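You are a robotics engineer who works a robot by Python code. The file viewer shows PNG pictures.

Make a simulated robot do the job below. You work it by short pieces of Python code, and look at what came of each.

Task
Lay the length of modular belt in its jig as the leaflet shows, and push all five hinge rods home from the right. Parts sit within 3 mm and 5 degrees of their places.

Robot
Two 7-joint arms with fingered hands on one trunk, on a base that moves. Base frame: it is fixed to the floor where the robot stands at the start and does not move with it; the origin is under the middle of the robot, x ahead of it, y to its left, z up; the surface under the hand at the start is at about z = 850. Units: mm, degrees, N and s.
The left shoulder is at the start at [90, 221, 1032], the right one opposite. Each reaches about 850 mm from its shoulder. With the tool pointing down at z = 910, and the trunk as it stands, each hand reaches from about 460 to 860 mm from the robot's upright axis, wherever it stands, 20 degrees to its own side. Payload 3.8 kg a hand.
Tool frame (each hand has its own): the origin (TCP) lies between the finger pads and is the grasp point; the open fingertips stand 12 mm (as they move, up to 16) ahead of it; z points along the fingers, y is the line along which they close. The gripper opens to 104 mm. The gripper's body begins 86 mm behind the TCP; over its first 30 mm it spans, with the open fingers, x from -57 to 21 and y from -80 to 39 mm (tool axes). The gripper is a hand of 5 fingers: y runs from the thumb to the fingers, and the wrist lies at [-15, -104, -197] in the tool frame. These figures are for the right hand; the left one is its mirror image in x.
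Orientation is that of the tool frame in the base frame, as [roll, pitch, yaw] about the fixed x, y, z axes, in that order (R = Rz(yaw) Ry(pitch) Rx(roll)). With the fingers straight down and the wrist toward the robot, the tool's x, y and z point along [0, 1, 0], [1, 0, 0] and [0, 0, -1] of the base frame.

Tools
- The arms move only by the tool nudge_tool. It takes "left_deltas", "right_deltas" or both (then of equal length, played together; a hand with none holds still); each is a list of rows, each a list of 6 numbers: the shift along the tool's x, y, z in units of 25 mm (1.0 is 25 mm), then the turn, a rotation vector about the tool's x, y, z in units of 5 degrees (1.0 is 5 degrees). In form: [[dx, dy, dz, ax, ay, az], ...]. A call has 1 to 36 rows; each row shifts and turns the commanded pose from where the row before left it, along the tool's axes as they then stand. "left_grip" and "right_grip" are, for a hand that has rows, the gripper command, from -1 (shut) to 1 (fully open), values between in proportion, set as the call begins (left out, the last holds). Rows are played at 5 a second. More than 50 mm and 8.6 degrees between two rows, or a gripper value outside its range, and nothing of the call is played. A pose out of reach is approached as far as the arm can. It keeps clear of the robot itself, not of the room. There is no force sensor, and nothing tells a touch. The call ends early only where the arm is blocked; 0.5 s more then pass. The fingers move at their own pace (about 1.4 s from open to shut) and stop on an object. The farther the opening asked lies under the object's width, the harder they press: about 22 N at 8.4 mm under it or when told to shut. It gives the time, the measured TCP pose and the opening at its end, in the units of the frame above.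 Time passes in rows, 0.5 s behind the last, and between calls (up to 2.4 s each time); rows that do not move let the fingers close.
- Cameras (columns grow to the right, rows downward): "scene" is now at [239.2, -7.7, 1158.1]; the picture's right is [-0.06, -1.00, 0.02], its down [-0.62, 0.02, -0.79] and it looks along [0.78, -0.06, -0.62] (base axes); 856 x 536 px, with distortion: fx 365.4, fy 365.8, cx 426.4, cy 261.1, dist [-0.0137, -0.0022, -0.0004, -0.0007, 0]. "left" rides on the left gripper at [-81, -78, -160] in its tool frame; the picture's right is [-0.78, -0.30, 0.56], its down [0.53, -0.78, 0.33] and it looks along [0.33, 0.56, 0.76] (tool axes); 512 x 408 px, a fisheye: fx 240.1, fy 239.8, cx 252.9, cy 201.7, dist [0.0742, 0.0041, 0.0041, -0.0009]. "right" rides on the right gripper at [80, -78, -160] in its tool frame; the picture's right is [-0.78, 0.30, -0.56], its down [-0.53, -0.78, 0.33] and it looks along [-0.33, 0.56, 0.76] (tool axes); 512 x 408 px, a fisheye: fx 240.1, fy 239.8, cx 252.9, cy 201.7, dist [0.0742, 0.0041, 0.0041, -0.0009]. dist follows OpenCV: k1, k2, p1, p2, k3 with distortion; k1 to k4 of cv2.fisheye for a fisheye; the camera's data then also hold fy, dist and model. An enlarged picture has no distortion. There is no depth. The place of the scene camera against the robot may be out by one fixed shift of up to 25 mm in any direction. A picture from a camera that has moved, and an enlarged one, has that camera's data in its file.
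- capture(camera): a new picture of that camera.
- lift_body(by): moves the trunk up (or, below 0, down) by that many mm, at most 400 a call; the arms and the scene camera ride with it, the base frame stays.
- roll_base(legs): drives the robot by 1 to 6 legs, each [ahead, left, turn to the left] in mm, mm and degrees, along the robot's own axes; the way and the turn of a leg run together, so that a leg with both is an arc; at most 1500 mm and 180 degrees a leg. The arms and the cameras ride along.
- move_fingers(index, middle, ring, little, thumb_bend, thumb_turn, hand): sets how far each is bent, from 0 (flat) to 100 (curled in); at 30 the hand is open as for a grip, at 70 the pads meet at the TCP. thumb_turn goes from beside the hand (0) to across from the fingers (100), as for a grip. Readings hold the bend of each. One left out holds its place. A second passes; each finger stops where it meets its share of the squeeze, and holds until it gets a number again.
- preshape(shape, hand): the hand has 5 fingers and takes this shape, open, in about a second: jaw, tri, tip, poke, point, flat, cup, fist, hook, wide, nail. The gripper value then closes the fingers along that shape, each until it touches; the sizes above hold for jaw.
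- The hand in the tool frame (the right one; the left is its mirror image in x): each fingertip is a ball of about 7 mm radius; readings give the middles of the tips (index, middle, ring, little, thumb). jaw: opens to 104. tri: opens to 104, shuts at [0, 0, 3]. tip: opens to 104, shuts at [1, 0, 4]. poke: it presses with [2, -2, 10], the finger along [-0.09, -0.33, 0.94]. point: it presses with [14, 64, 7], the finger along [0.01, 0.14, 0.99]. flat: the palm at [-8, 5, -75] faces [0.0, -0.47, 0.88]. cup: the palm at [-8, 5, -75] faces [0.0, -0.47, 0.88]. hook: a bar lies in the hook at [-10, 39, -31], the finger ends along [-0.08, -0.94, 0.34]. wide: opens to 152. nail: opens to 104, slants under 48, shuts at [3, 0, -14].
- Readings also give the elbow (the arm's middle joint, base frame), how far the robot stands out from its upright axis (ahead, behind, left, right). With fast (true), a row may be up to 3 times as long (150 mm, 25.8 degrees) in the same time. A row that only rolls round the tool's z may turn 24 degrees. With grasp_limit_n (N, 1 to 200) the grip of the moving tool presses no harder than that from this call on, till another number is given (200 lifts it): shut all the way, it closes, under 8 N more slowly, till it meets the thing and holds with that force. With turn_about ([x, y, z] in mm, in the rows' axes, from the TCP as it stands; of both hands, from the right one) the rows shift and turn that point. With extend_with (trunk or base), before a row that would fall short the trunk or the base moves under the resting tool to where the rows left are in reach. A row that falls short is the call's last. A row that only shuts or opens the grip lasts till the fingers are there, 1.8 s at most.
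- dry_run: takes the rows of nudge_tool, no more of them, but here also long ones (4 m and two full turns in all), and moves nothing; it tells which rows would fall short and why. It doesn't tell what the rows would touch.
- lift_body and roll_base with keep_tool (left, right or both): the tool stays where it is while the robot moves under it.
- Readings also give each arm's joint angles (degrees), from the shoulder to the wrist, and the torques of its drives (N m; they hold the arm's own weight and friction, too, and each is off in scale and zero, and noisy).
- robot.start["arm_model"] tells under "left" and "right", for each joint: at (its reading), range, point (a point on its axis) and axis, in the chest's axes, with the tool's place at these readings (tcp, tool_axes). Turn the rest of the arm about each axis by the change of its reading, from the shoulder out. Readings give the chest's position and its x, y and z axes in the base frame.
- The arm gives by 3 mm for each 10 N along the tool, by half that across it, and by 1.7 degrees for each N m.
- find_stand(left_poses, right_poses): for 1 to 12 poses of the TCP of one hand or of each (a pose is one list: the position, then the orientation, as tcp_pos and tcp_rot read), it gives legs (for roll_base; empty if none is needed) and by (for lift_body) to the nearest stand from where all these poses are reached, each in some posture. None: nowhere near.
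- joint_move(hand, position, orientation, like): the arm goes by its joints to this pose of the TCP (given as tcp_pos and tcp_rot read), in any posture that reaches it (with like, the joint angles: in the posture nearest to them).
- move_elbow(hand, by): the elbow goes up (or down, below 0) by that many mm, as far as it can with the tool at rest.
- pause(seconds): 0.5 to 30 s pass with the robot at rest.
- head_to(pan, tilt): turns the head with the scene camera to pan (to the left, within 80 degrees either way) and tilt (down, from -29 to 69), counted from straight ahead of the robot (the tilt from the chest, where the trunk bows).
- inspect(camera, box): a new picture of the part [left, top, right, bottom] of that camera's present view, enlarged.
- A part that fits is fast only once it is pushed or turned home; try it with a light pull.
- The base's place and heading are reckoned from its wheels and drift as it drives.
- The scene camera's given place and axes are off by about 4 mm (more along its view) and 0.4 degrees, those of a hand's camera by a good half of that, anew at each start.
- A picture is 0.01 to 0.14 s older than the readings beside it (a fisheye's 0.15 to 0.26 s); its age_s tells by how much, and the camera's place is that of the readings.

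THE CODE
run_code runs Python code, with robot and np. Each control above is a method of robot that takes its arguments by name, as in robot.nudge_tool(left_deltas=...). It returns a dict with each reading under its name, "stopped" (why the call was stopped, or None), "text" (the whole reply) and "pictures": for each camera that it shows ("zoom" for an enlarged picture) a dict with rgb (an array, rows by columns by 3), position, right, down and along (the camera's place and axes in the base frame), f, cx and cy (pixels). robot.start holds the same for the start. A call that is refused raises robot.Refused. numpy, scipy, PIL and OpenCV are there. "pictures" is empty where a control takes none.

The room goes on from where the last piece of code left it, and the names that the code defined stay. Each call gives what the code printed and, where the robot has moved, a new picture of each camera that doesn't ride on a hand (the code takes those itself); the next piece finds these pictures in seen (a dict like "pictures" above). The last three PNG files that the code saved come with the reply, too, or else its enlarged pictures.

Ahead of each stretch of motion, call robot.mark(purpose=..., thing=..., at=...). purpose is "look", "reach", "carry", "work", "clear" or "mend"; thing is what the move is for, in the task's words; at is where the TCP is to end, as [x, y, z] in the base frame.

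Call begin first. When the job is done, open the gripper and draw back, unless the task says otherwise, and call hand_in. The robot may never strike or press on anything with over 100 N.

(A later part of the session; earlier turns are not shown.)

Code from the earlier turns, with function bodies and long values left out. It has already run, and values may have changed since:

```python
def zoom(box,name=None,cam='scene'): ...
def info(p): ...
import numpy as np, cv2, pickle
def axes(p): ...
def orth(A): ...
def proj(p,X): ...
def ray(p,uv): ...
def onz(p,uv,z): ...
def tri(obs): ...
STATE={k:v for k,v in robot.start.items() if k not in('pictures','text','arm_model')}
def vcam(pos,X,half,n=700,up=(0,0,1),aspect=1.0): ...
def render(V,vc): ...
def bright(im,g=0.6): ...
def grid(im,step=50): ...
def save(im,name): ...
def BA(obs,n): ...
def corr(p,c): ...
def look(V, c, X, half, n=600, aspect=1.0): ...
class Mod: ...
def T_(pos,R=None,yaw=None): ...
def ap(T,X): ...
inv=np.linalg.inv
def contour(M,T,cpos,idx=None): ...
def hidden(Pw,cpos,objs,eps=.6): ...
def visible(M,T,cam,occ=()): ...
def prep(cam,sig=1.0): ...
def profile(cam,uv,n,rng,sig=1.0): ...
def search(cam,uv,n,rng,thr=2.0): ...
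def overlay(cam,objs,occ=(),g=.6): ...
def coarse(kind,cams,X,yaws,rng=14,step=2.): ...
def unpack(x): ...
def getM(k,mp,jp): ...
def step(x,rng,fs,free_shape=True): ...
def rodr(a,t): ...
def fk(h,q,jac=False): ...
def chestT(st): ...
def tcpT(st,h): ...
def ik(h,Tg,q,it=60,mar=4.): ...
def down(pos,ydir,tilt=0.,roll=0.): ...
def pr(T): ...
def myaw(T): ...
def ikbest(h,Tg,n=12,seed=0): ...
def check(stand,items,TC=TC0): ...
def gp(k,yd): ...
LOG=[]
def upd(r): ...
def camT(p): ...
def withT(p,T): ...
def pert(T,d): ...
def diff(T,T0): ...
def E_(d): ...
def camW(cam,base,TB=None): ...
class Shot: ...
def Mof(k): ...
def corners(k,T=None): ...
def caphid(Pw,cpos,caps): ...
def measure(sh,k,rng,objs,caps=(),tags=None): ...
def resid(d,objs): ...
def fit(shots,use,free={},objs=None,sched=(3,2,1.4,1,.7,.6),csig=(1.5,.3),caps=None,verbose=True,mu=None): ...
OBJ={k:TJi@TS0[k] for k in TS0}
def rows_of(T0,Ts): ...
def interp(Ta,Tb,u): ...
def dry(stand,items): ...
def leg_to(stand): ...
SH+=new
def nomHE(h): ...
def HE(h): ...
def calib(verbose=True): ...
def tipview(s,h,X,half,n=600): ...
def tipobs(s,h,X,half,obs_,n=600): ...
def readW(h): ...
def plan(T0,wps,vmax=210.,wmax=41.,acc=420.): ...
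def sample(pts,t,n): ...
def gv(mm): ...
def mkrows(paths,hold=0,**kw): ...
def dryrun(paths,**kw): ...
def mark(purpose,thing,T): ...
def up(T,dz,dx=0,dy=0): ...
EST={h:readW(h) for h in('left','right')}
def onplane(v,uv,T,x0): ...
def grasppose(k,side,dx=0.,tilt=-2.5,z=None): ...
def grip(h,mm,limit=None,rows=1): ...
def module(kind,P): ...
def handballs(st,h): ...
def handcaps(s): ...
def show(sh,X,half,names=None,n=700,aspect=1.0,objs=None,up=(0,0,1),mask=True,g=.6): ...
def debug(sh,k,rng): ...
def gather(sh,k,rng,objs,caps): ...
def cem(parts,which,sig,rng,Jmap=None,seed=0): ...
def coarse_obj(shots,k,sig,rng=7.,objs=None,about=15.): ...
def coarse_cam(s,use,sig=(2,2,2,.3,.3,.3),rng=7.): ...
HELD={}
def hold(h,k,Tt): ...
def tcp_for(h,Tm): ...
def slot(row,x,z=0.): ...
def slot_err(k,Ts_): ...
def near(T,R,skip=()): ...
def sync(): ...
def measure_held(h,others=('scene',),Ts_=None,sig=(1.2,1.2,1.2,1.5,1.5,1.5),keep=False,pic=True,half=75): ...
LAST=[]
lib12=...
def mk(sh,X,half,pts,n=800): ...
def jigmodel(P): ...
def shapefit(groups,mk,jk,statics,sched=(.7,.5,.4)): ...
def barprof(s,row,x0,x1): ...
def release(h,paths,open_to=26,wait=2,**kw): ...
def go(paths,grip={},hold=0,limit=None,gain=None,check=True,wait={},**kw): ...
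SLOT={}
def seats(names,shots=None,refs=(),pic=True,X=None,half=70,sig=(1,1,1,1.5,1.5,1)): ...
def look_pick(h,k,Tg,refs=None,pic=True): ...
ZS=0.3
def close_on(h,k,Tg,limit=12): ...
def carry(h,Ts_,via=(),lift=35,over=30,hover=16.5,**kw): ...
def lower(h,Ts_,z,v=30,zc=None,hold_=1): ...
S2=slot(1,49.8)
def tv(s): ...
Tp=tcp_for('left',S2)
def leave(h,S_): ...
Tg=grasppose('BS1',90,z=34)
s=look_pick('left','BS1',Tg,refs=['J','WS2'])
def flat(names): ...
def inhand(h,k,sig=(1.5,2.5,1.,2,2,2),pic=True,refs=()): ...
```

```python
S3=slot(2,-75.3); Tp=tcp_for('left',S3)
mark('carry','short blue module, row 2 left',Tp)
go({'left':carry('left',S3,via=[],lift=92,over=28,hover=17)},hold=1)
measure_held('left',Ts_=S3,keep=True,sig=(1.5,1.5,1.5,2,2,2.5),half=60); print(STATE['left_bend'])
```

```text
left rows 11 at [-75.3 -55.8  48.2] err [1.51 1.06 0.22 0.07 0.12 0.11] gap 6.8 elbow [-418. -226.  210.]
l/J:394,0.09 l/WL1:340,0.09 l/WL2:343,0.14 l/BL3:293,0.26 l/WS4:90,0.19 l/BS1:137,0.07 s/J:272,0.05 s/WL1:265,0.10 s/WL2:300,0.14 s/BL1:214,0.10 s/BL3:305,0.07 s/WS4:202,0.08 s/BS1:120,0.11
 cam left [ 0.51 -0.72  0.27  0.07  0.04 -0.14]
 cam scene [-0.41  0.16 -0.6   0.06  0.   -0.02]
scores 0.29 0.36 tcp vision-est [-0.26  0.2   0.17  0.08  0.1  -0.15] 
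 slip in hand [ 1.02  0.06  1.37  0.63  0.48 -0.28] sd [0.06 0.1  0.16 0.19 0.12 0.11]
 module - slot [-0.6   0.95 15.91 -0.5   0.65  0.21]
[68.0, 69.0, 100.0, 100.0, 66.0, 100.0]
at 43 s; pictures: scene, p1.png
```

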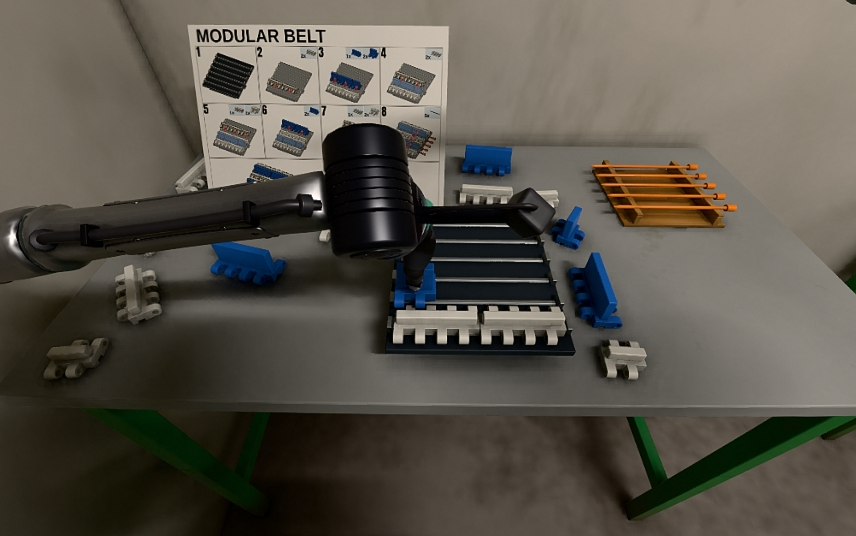

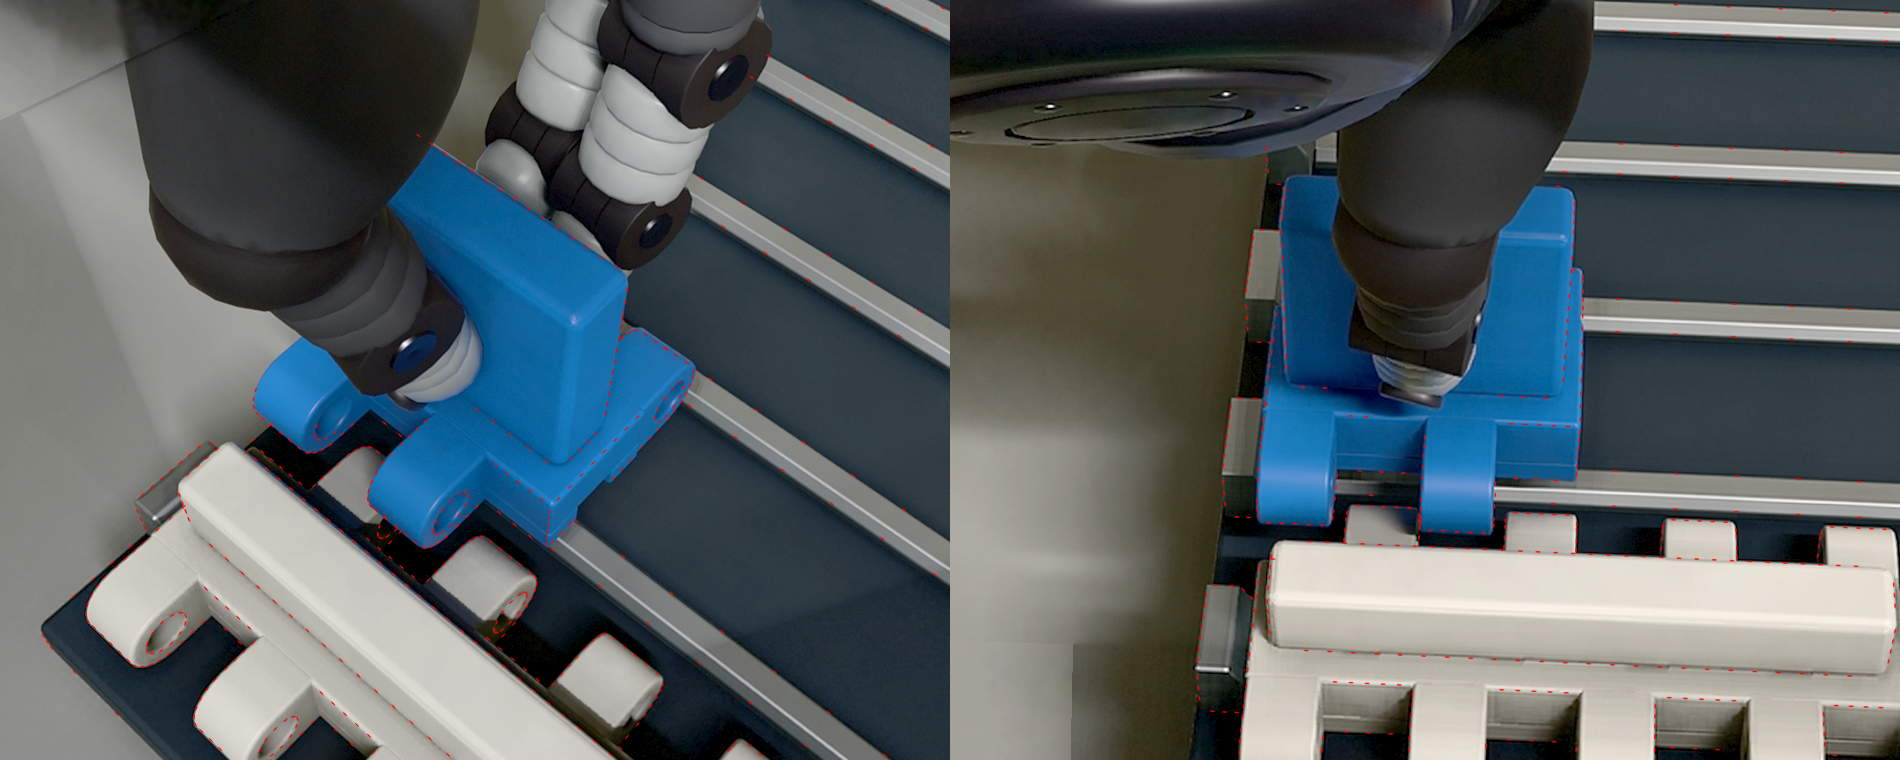

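```python
H_=dict(HELD); L_=list(LAST)
lib12=lib12.replace("sd=fit(shots,ref+[k],free={k:[3,3,3,4,4,4]},sched=(1,.7,.5,.4))","fr={j:[.25,.2,.2,.3,.15,.15] for j in ref if j in SLOT}; fr[k]=[3,3,3,4,4,4]; sd=fit(shots,ref+[k],free=fr,sched=(1,.7,.5,.4))")
lib12=lib12.replace("if Ts_ is not None: print(' module - slot',slot_err(k,Ts_))","""if Ts_ is not None:
        for j in ref:
            if j in SLOT and abs(SLOT[j][1,3]-Ts_[1,3])<45: print('   laid',j,'x %.2f'%OBJ[j][0,3],slot_err(j,SLOT[j]))
        print(' module - slot',slot_err(k,Ts_))""")
exec(lib12); HELD.update(H_); LAST[:]=L_
sd=fit(LAST,['J','WL1','WL2','BS1','BL3','WS4','BL1'],free={k:[2,2,2,2,2,2] for k in ('WL1','WL2','BS1')},sched=(.7,.5,.4))
for k in ('WL1','WL2'): print(k,slot_err(k,SLOT[k]),sd[k])
print(slot_err('BS1',S3))
EST['left']=LAST[0].T@inv(HE('left')); hold('left','BS1',EST['left'])
lower('left',S3,4.8,zc=14.6)
measure_held('left',Ts_=S3,half=60)
```

```text
l/J:400,0.06 l/WL1:339,0.07 l/WL2:344,0.06 l/BS1:137,0.07 l/BL3:293,0.27 l/WS4:90,0.12 s/J:269,0.05 s/WL1:264,0.09 s/WL2:301,0.06 s/BS1:119,0.10 s/BL3:302,0.08 s/WS4:203,0.08 s/BL1:211,0.09
 cam left [ 0.93 -0.45  0.5   0.    0.1  -0.09]
 cam scene [ 0.01  0.54 -0.31  0.01  0.03  0.  ]
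WL1 [-0.36  0.35  0.41  0.36  0.01  0.09] [0.05 0.07 0.11 0.13 0.12 0.06]
WL2 [-0.16  0.32  0.48  0.16  0.15  0.12] [0.06 0.07 0.12 0.14 0.12 0.05]
[-0.5   0.97 15.99 -0.65  0.69  0.25]
left rows 5 at [-74.5 -56.4  37.5] err [-0.58  1.41  2.7   0.54 -0.55  0.42] gap 6.9 elbow [-420. -226.  203.]
l/J:392,0.05 l/WL1:331,0.07 l/WL2:361,0.06 l/WS3:151,0.16 l/BL3:291,0.24 l/WS4:81,0.14 l/BS1:153,0.07 s/J:253,0.05 s/WL1:260,0.07 s/WL2:301,0.06 s/WS3:100,0.08 s/BL3:301,0.08 s/WS4:202,0.08 s/BS1:110,0.08
 cam left [ 0.59 -0.14  1.83  0.31 -0.2   0.17]
 cam scene [ 0.01  0.43 -0.28  0.01  0.03  0.01]
scores 0.29 0.12 tcp vision-est [ 0.3   1.14  2.78  0.56 -0.42  0.35] 
 slip in hand [-1.47 -1.6  -1.53  4.07 -4.97  4.98] sd [0.07 0.1  0.16 0.15 0.14 0.1 ]
   laid WL1 x -50.26 [-0.26  0.28  0.41  0.11 -0.    0.15]
   laid WL2 x 49.64 [-0.16  0.33  0.49  0.15  0.15  0.12]
 module - slot [ 1.93 -0.3   9.01 -3.59 -4.92 -5.01]
at 45 s; pictures: scene, p2.png
```

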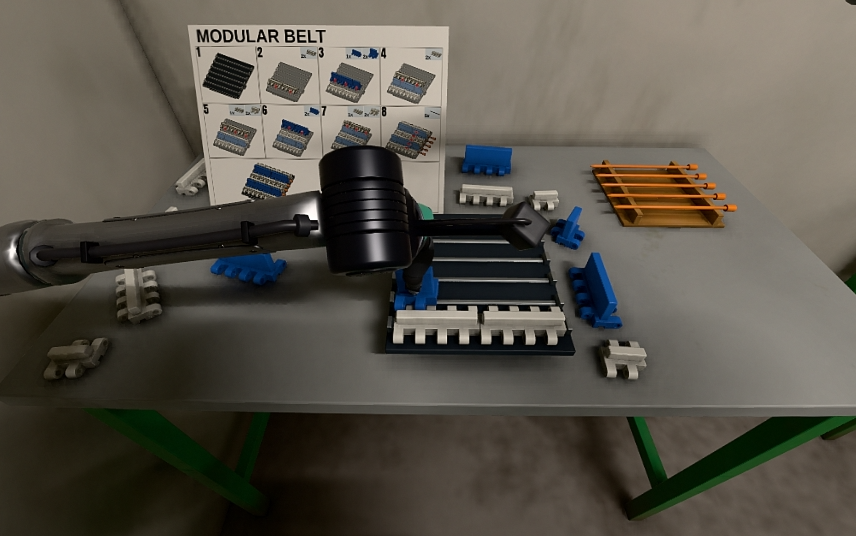

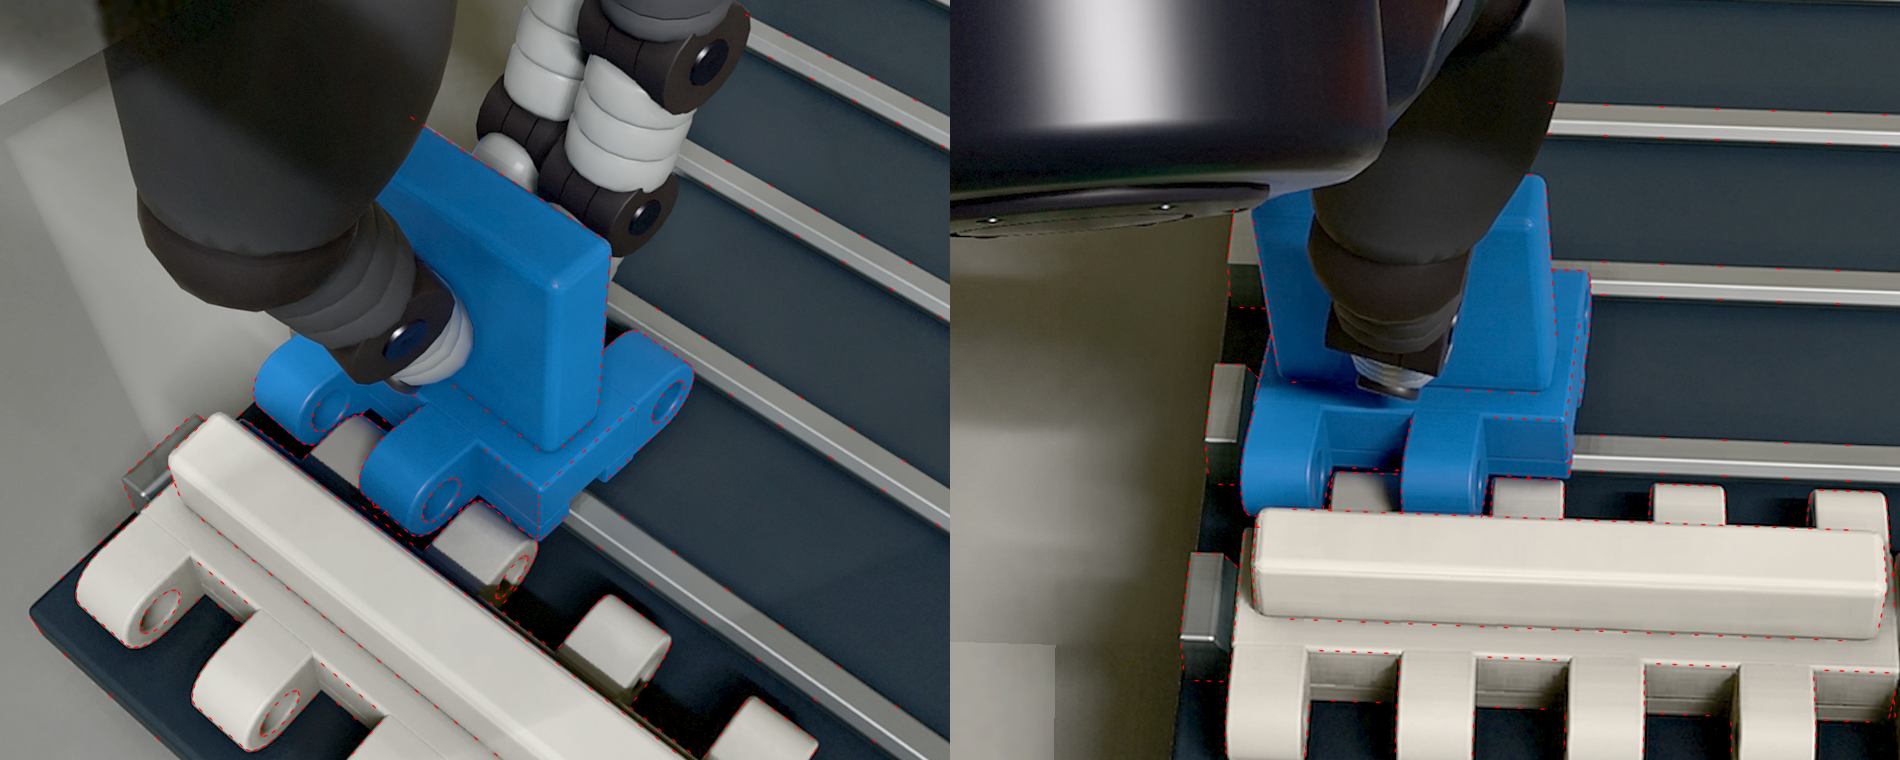

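```python
Tv=EST['left'].copy()
EST['left']=pert(Tv,-np.array([0.3,1.14,2.78,0.56,-0.42,0.35]))
T1=up(EST['left'],12.5,dy=1.5)
mark('mend','short blue module, row 2 left',T1)
go({'left':[(T1,30)]},hold=1)
measure_held('left',Ts_=S3,half=60,sig=(1.5,1.5,1.5,3,3,3))
```

```text
left rows 4 at [-74.6 -54.9  50. ] err [ 1.45  1.   -0.8   0.14 -0.33  0.31] gap 7.2 elbow [-422. -224.  207.]
l/J:387,0.05 l/WL1:334,0.07 l/WL2:359,0.06 l/BL3:295,0.29 l/WS4:87,0.15 l/BS1:141,0.10 s/J:269,0.05 s/WL1:266,0.09 s/WL2:301,0.07 s/BL1:190,0.08 s/BL3:304,0.09 s/WS4:205,0.08 s/BS1:123,0.17
 cam left [ 0.14  0.25 -0.03  0.21 -0.16  0.24]
 cam scene [ 0.15  0.5  -0.11 -0.    0.04  0.01]
scores 0.27 0.26 tcp vision-est [-0.06  0.5  -0.86  0.35 -0.31  0.34] 
 slip in hand [ 2.98  0.4  -0.33 -3.43  4.51 -0.98] sd [0.07 0.12 0.2  0.19 0.14 0.12]
   laid WL1 x -50.05 [-0.05 -0.14  0.33  0.38  0.05  0.11]
   laid WL2 x 49.66 [-0.14  0.34  0.45  0.17  0.15  0.12]
 module - slot [-1.47  0.93 18.18 -0.38 -0.39 -3.66]
at 46 s; pictures: scene, p3.png
```

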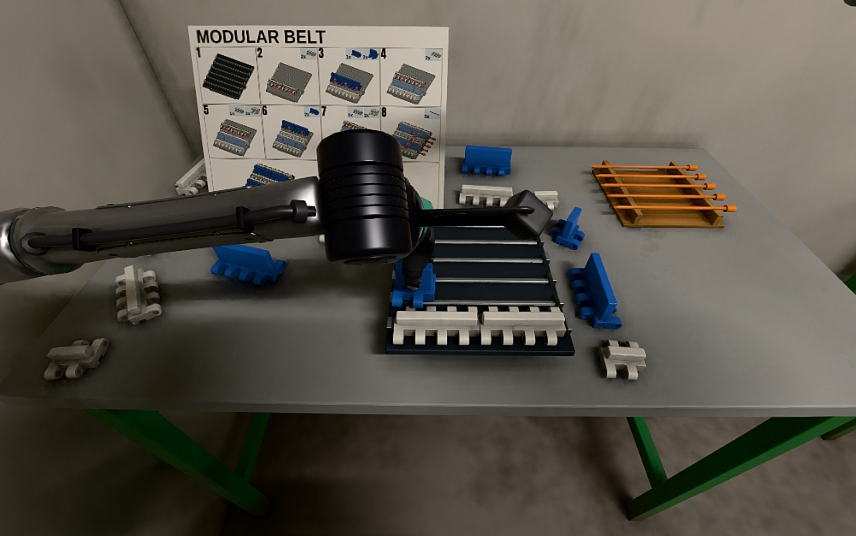

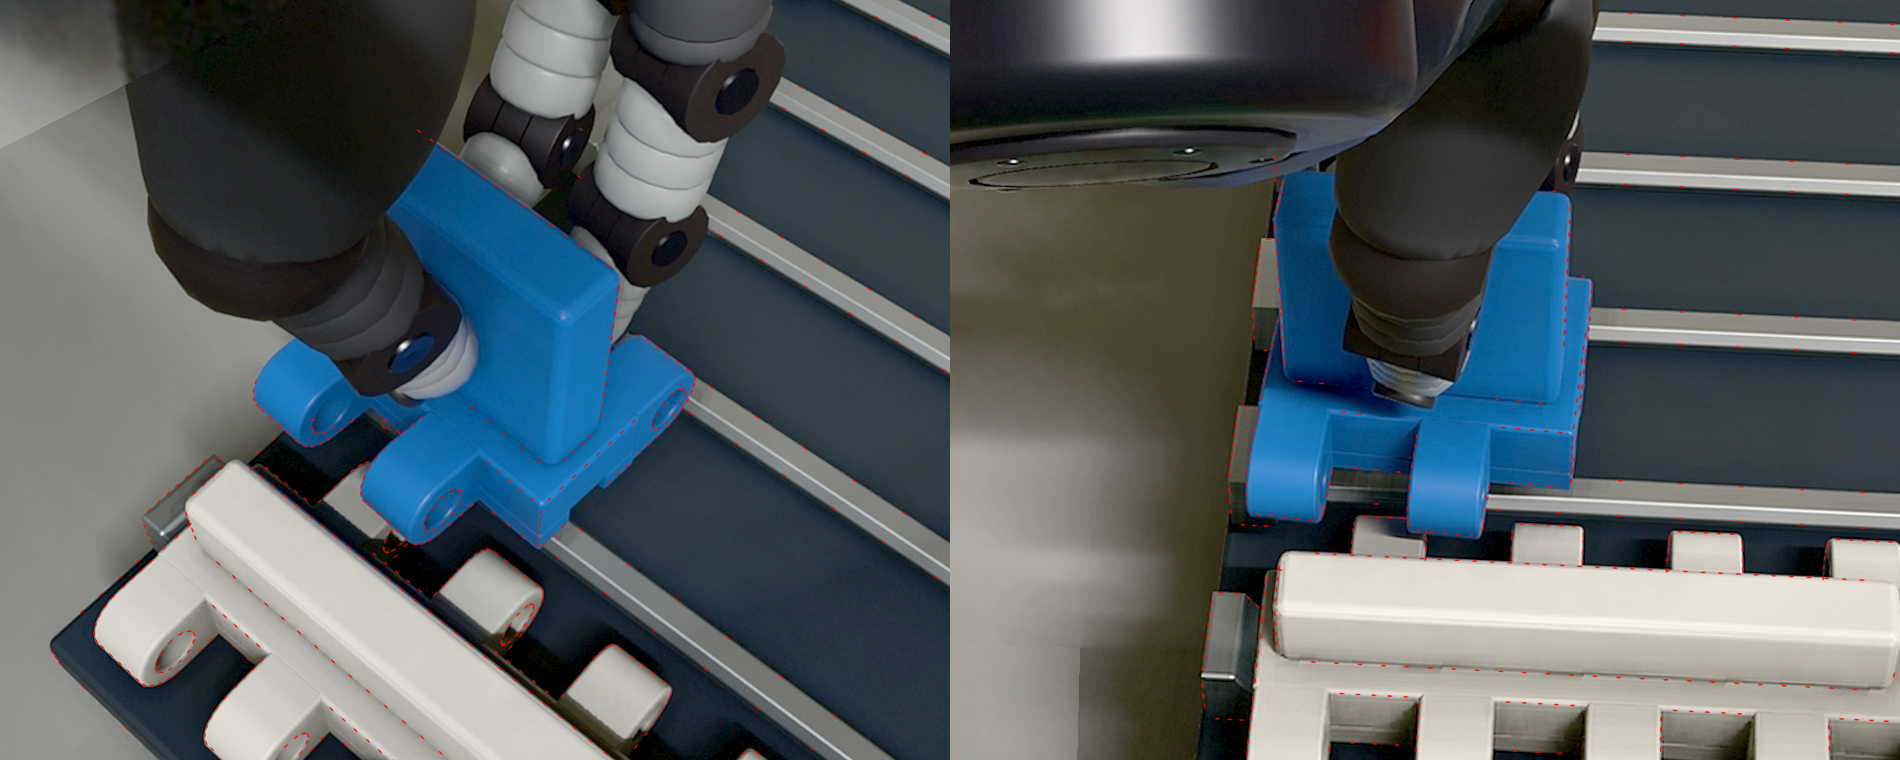

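```python
for l in LOG[-5:]:
    t=np.array(l['left_fingertips']); print(l['time_s'],l['left_finger_gap'],l['left_bend'],t[[0,1,4]].ravel())
save(np.hstack([tv(SH[-1]),tv(LAST[0])]),'a.png')
```

```text
38.8 29.7 [59.0, 60.0, 95.0, 96.0, 58.0, 100.0] [ -9.   20.7   3.6   8.1  21.3   3.8  -0.3 -21.6   2.9]
40.7 7.4 [68.0, 69.0, 99.0, 100.0, 66.0, 100.0] [ -8.   10.3   4.9   8.7   9.1   3.6   0.4 -11.4   2.1]
43.1 6.8 [68.0, 69.0, 100.0, 100.0, 66.0, 100.0] [ -7.    9.6   4.2   8.7   9.1   3.6   0.4 -11.7   4. ]
44.6 6.9 [69.0, 67.0, 100.0, 100.0, 66.0, 100.0] [ -7.2   9.2   4.3   8.6  10.3   3.7   2.3 -10.8   1.2]
45.6 7.2 [69.0, 69.0, 100.0, 100.0, 66.0, 100.0] [-10.4   9.3   4.3  11.9  10.6   3.5   2.5 -11.9   2.7]
at 46 s; pictures: a.png
```

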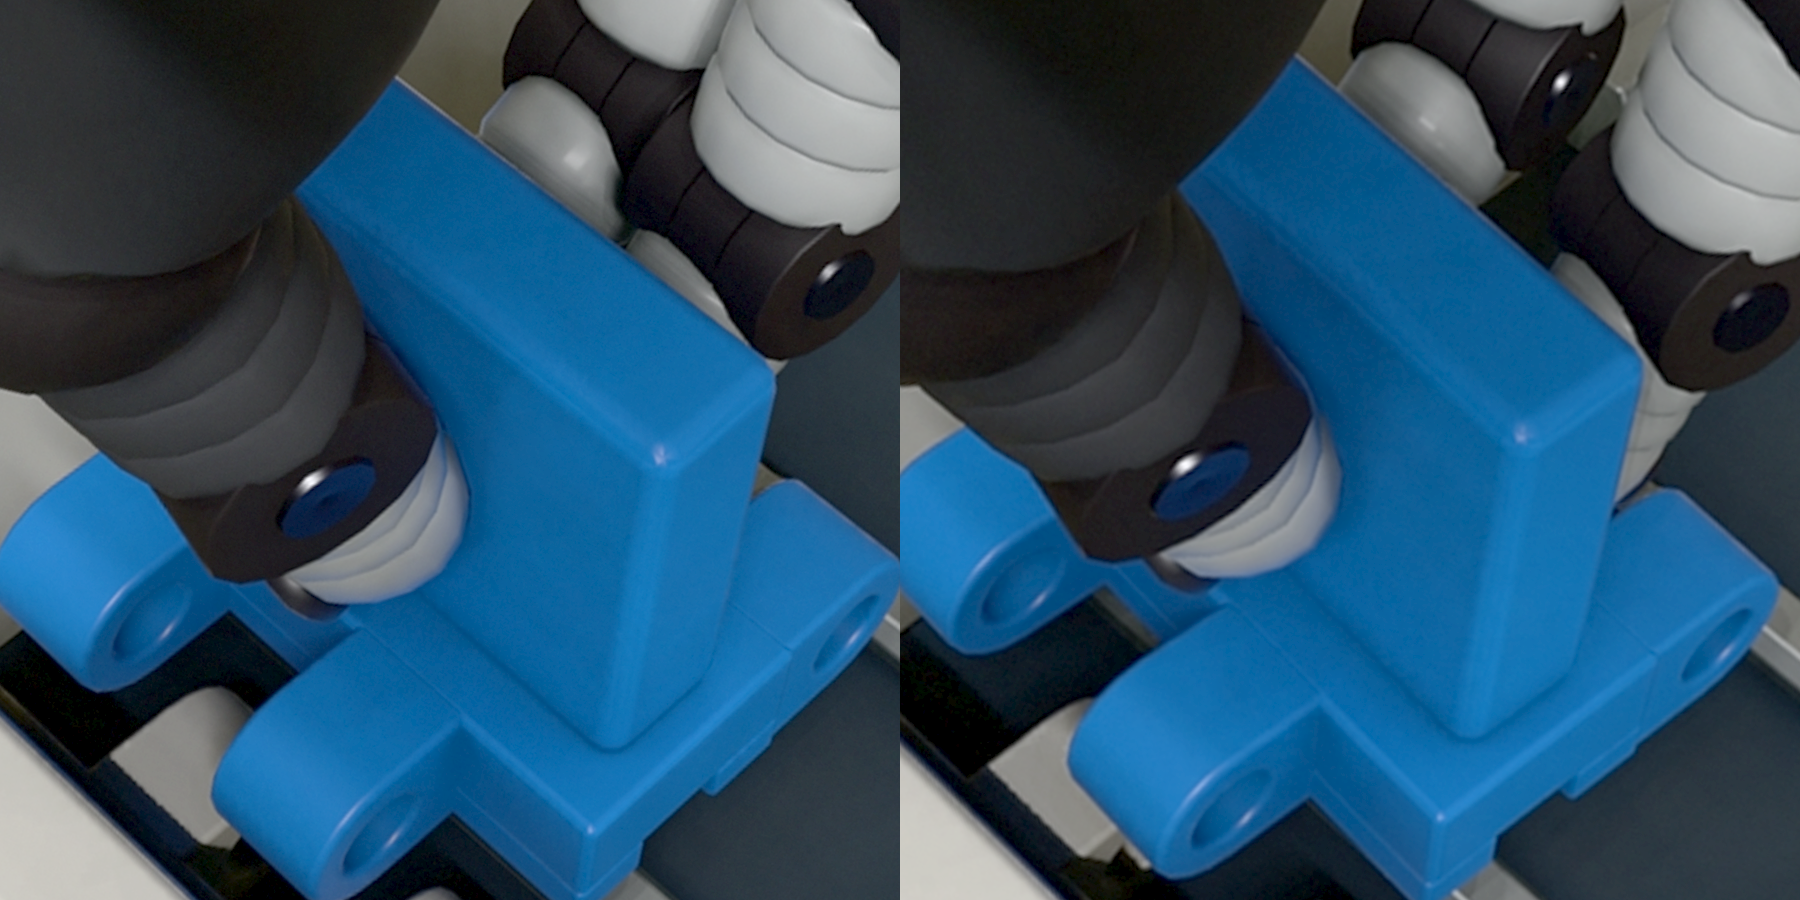

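```python
S3=slot(2,-75.1); Tp=tcp_for('left',S3)
mark('carry','short blue module, row 2 left',Tp)
go({'left':[(up(Tp,15,dy=1.3),40)]},hold=1)
measure_held('left',Ts_=S3,half=60); print(STATE['left_fingertips'])
```

```text
left rows 4 at [-72.8 -54.1  46. ] err [ 0.8  -0.77 -0.45 -0.1   0.08 -0.19] gap 6.7 elbow [-410. -220.  208.]
l/J:391,0.05 l/WL1:323,0.08 l/WL2:346,0.06 l/BS2:215,0.14 l/BL3:294,0.23 l/WS4:35,0.22 l/BS1:152,0.08 s/J:254,0.06 s/WL1:260,0.08 s/WL2:301,0.07 s/BS2:143,0.10 s/BL3:302,0.10 s/WS4:206,0.08 s/BS1:110,0.13
 cam left [ 0.45  0.05 -0.17  0.    0.04 -0.19]
 cam scene [-0.04  0.4  -0.35  0.01  0.02  0.01]
scores 0.31 0.31 tcp vision-est [ 0.28 -0.04 -0.41  0.02  0.02 -0.25] 
 slip in hand [-1.61  0.13  1.47  0.74 -0.89 -0.76] sd [0.08 0.1  0.17 0.19 0.13 0.11]
   laid WL1 x -50.05 [-0.05 -0.18  0.39  0.41  0.03  0.11]
   laid WL2 x 49.67 [-0.13  0.36  0.39  0.19  0.12  0.12]
 module - slot [ 1.88  1.57 13.15 -0.7  -0.95  0.43]
[[-9.1, 9.4, 4.3], [9.0, 9.2, 4.1], [25.3, -4.0, -64.9], [37.3, -6.3, -70.3], [1.4, -12.0, 1.5]]
at 47 s; pictures: scene, p4.png
```

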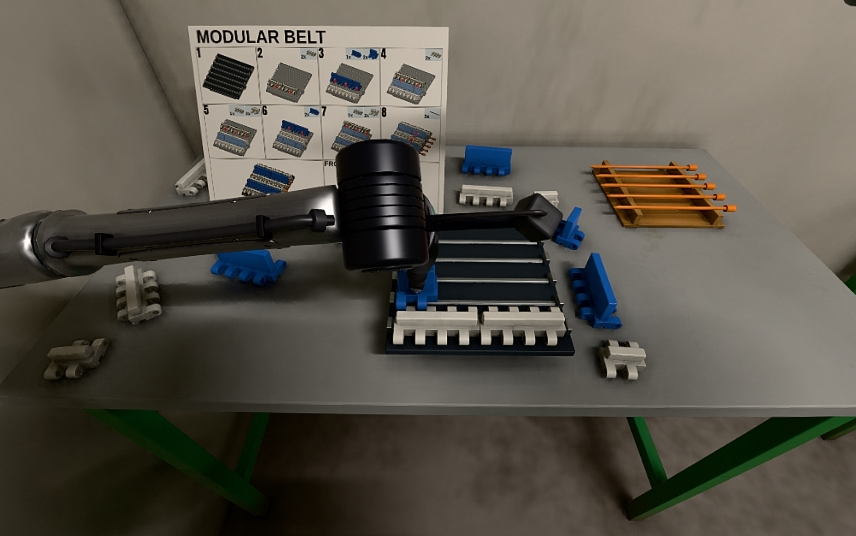

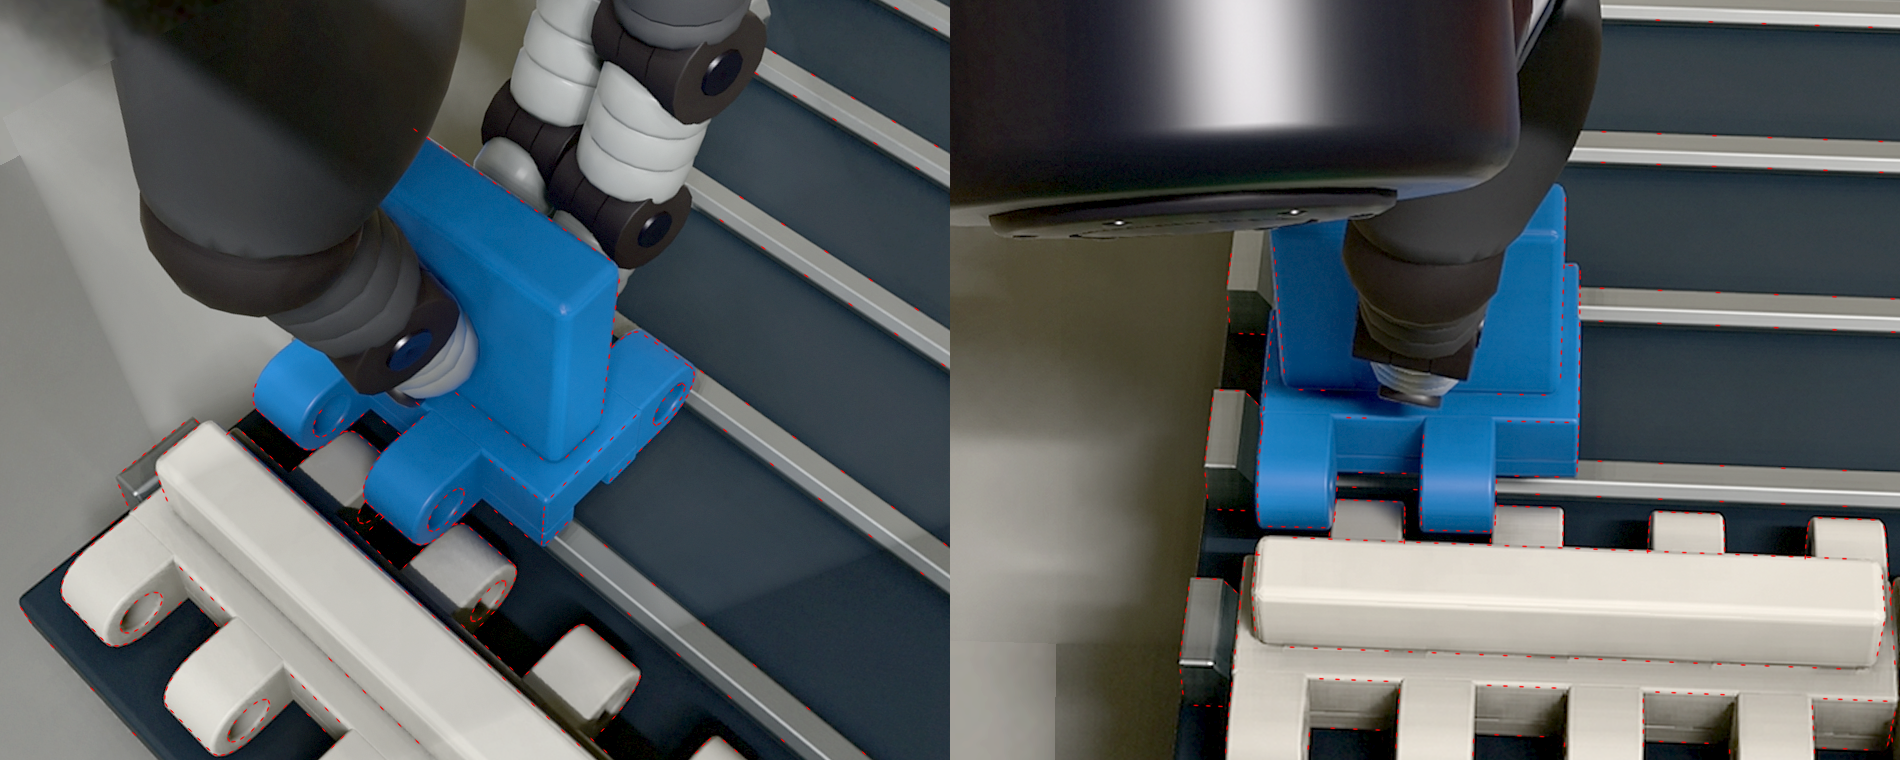

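```python
Tp=tcp_for('left',S3)
go({'left':[(up(Tp,13.6,dy=1.4),20)]},hold=1)
for i in range(3):
    G0=HELD['left'][1].copy(); sync(); s=Shot('left'); s.T=EST['left']@HE('left'); s.T0=s.T.copy(); s.cover(corners('BS1'))
    coarse_obj([s],'BS1',(1,1,1,1.5,1.5,1.5)); fit([s],['BS1'],free={'BS1':[.7,.7,.7,4,4,4]},sched=(.7,.5,.4),csig=(.01,.001),verbose=False)
    print(STATE['time_s'],diff(inv(EST['left'])@OBJ['BS1'],G0),np.array(STATE['left_fingertips'])[[0,1,4]].ravel(),STATE['left_finger_gap'])
    if i<2: upd(robot.pause(seconds=0.6))
measure_held('left',Ts_=S3,half=60)
```

```text
left rows 4 at [-73.9 -54.7  46. ] err [ 0.94 -0.55  0.22 -0.14  0.03 -0.1 ] gap 6.7 elbow [-414. -219.  207.]
47.6 [-0.52 -0.26 -1.36 -0.76  0.01 -0.13] [ -9.1   9.4   4.3   9.    9.2   4.1   1.4 -12.    1.5] 6.7
48.2 [-0.78  0.05 -1.2  -1.81  0.51 -2.62] [ -9.1   9.4   4.3   9.1   8.6   3.7  -0.1 -12.5   2.1] 6.7
48.8 [-0.74  0.07 -1.07 -1.76  0.51 -2.61] [ -9.1   9.4   4.3   9.1   8.6   3.7  -0.1 -12.5   2.1] 6.7
l/J:397,0.05 l/WL1:342,0.07 l/WL2:350,0.07 l/BS2:216,0.16 l/BL3:290,0.25 l/WS4:47,0.21 l/BS1:148,0.10 s/J:252,0.05 s/WL1:267,0.08 s/WL2:301,0.07 s/BS2:123,0.08 s/BL3:306,0.09 s/WS4:205,0.08 s/BS1:118,0.10
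 cam left [ 0.03 -0.12  1.25 -0.09  0.03 -0.03]
 cam scene [ 0.12  0.42 -0.35  0.02  0.03  0.02]
scores 0.31 0.31 tcp vision-est [-0.46 -0.51  0.5  -0.19 -0.06 -0.03] 
 slip in hand [-0.64  0.13 -0.89 -1.64  0.53 -2.59] sd [0.07 0.1  0.16 0.16 0.13 0.11]
   laid WL1 x -50.05 [-0.05 -0.23  0.38  0.36  0.01  0.12]
   laid WL2 x 49.67 [-0.13  0.35  0.39  0.18  0.11  0.11]
 module - slot [ 0.21  0.85 15.    1.45  0.28  2.58]
at 49 s; pictures: scene, p0.png
```

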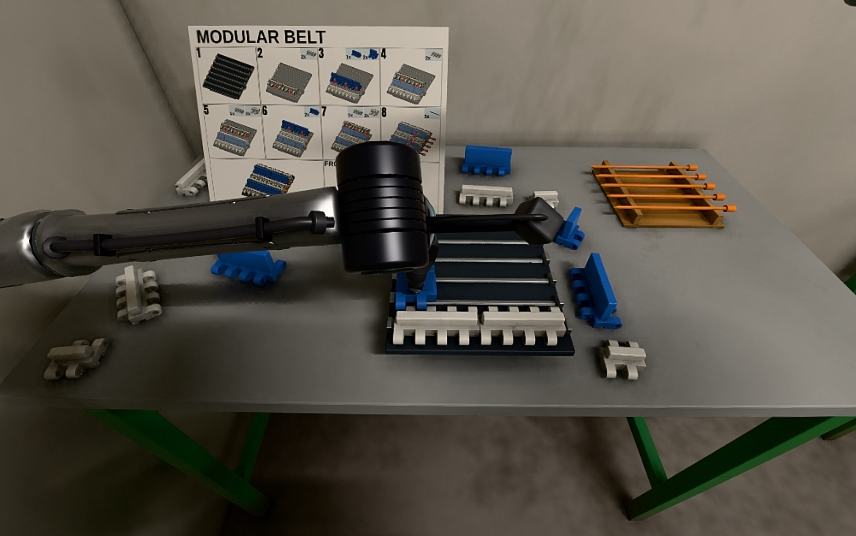

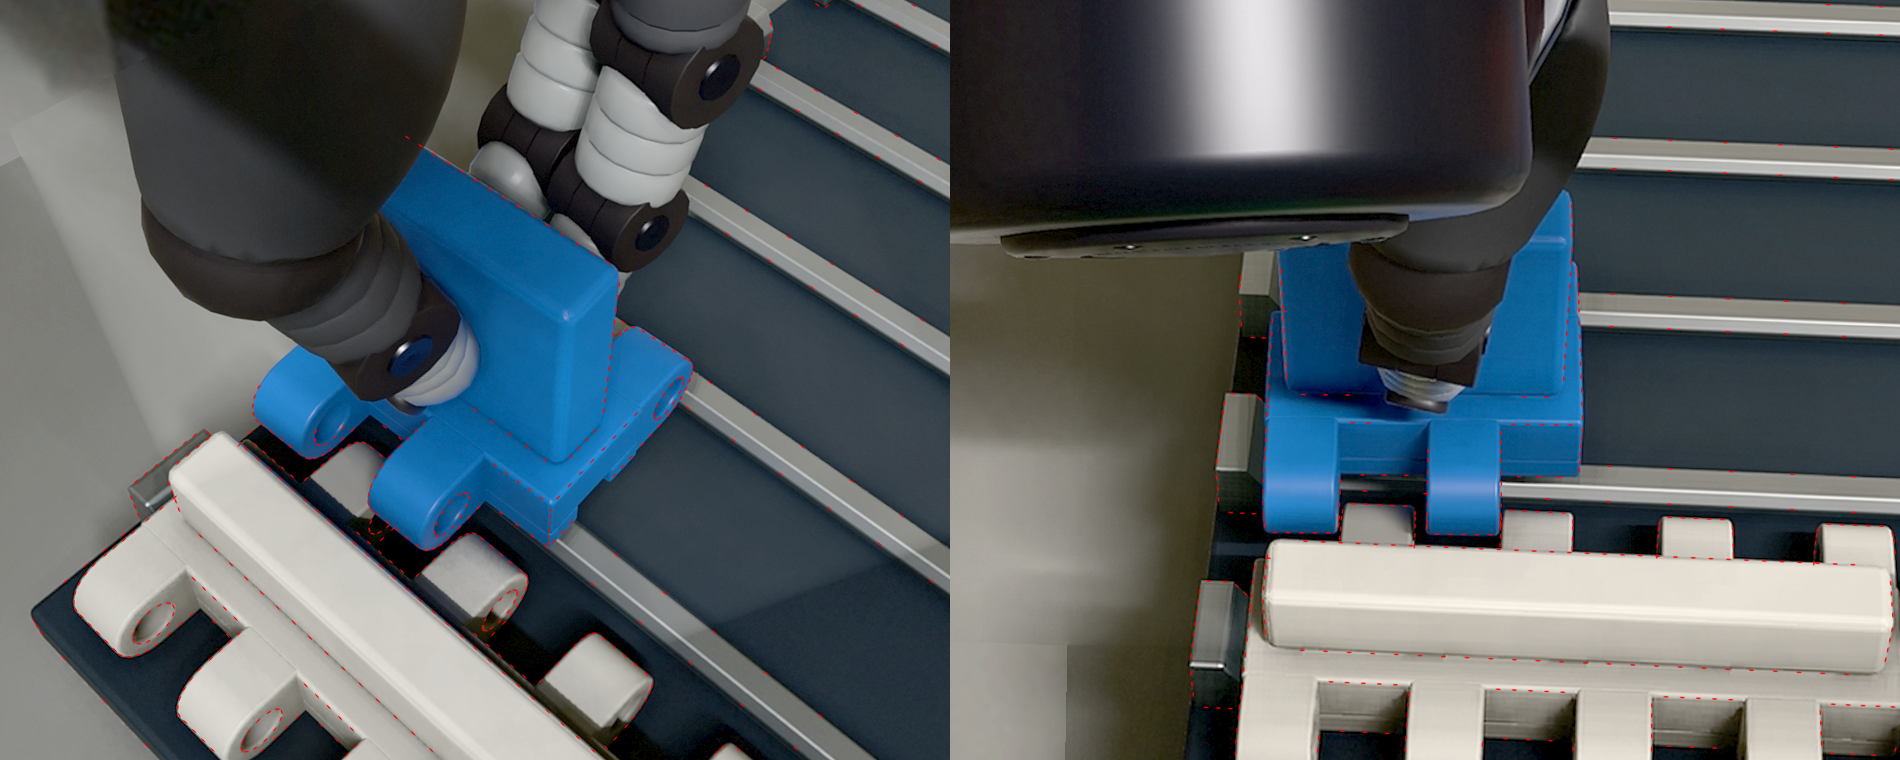

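```python
Tp=tcp_for('left',S3)
go({'left':[(up(Tp,14.5,dy=1.4),30,.5),(up(Tp,5,dy=1.3),22)]},hold=1)
measure_held('left',Ts_=S3,half=60)
```

```text
left rows 7 at [-74.7 -54.   36.5] err [ 0.01 -0.59 -0.25  0.12  0.28  0.31] gap 6.7 elbow [-414. -223.  202.]
l/J:389,0.05 l/WL1:337,0.07 l/WL2:346,0.06 l/WS3:156,0.19 l/BL3:286,0.29 l/WS4:75,0.15 l/BS1:129,0.07 s/J:244,0.04 s/WL1:265,0.08 s/WL2:298,0.07 s/WS3:95,0.08 s/BL3:307,0.09 s/WS4:207,0.08 s/BS1:99,0.13
 cam left [ 0.07  0.43 -0.11  0.11  0.18  0.23]
 cam scene [-0.01  0.48 -0.14 -0.    0.03  0.01]
scores 0.32 0.32 tcp vision-est [-0.63  0.36  0.22  0.19  0.31  0.36] 
 slip in hand [-0.34 -0.15 -0.43 -0.25 -0.07 -0.1 ] sd [0.07 0.1  0.18 0.16 0.15 0.12]
   laid WL1 x -50.06 [-0.06 -0.23  0.42  0.31 -0.    0.09]
   laid WL2 x 49.67 [-0.13  0.36  0.41  0.17  0.12  0.13]
 module - slot [-0.45  1.58  5.63  0.44  0.23  0.45]
at 50 s; pictures: scene, p1.png
```

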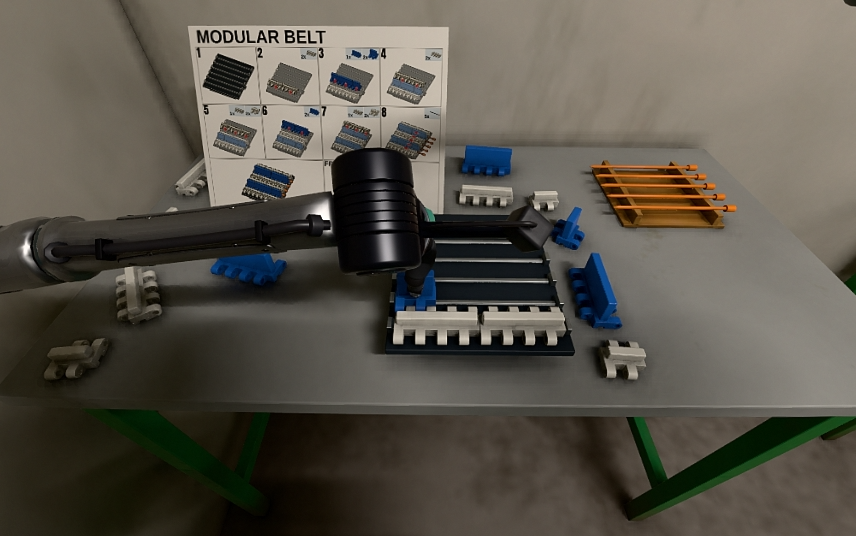

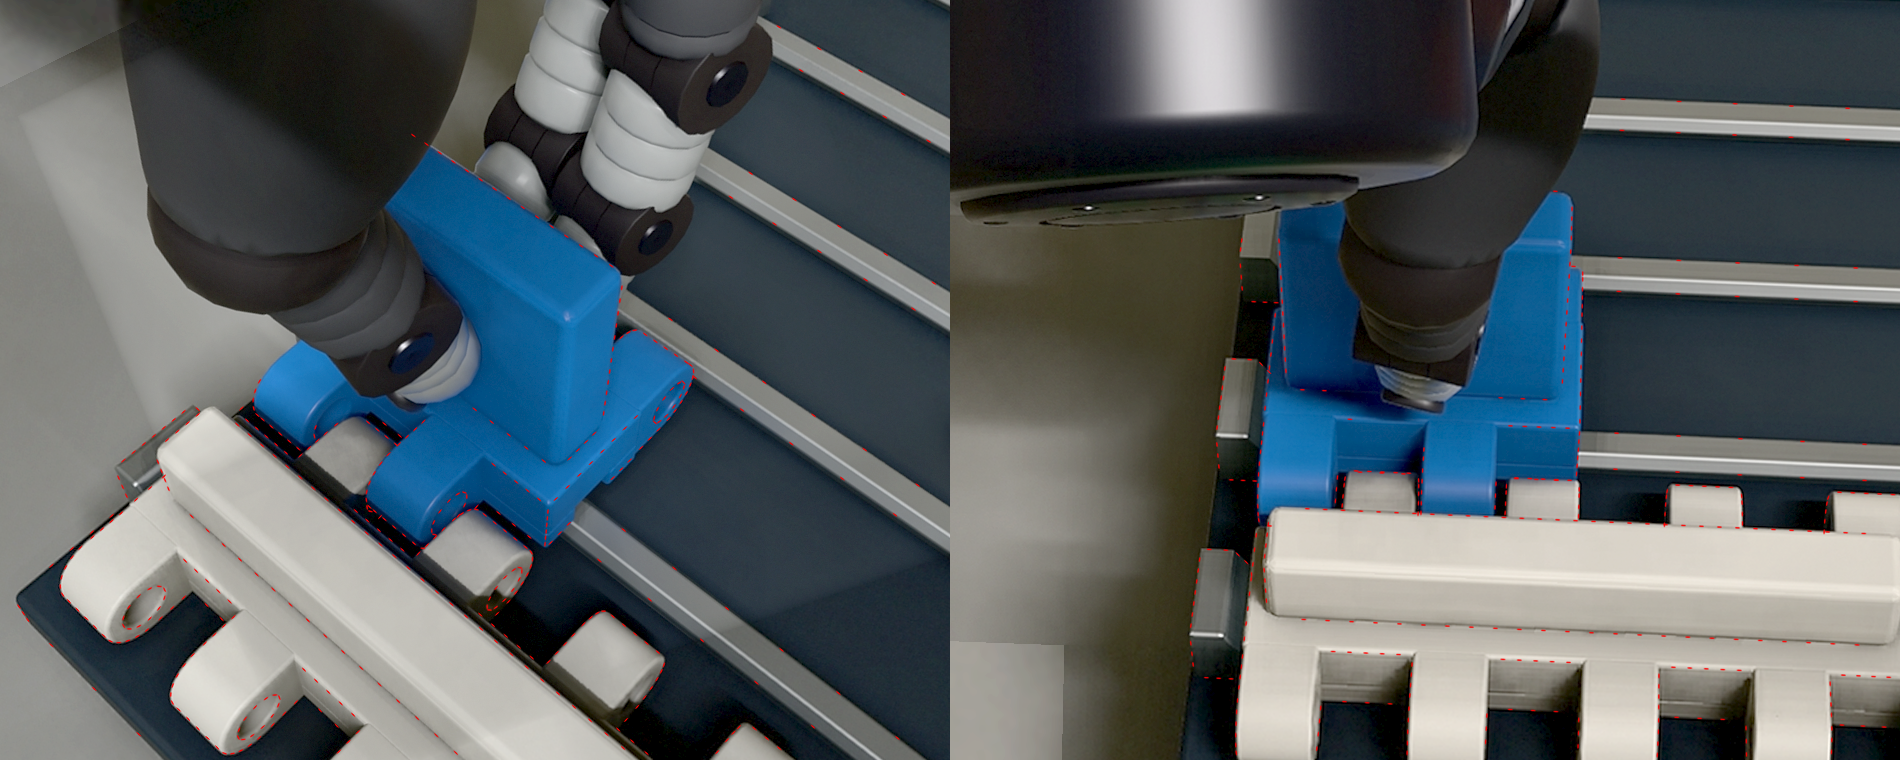

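```python
Tp=tcp_for('left',S3)
go({'left':[(up(Tp,4.8,dy=0.05),8,.3),(up(Tp,0.4,dy=.05),10)]},hold=1)
measure_held('left',Ts_=S3,half=60)
```

```text
left rows 8 at [-75.  -54.9  31.5] err [ 0.91 -0.59  0.77 -0.15 -0.29  0.01] gap 6.2 elbow [-414. -224.  202.]
l/J:400,0.05 l/WL1:337,0.07 l/WL2:346,0.06 l/WS3:155,0.18 l/BL3:288,0.27 l/WS4:81,0.17 l/BS1:98,0.07 s/J:233,0.06 s/WL1:263,0.10 s/WL2:299,0.07 s/WS3:125,0.08 s/BL3:306,0.09 s/WS4:206,0.08 s/BS1:86,0.12
 cam left [ 0.25  0.05  0.63 -0.02 -0.08  0.02]
 cam scene [-0.02  0.44 -0.11 -0.    0.03  0.01]
scores 0.32 0.33 tcp vision-est [ 0.24 -0.12  0.44 -0.06 -0.23 -0.02] 
 slip in hand [ 0.   -0.02 -0.1  -0.18  0.4  -0.15] sd [0.08 0.15 0.19 0.17 0.14 0.14]
   laid WL1 x -50.06 [-0.06 -0.24  0.4   0.27 -0.    0.12]
   laid WL2 x 49.66 [-0.14  0.34  0.45  0.14  0.14  0.12]
 module - slot [ 0.36 -0.13  0.95  0.13  0.15  0.15]
at 52 s; pictures: scene, p2.png
```

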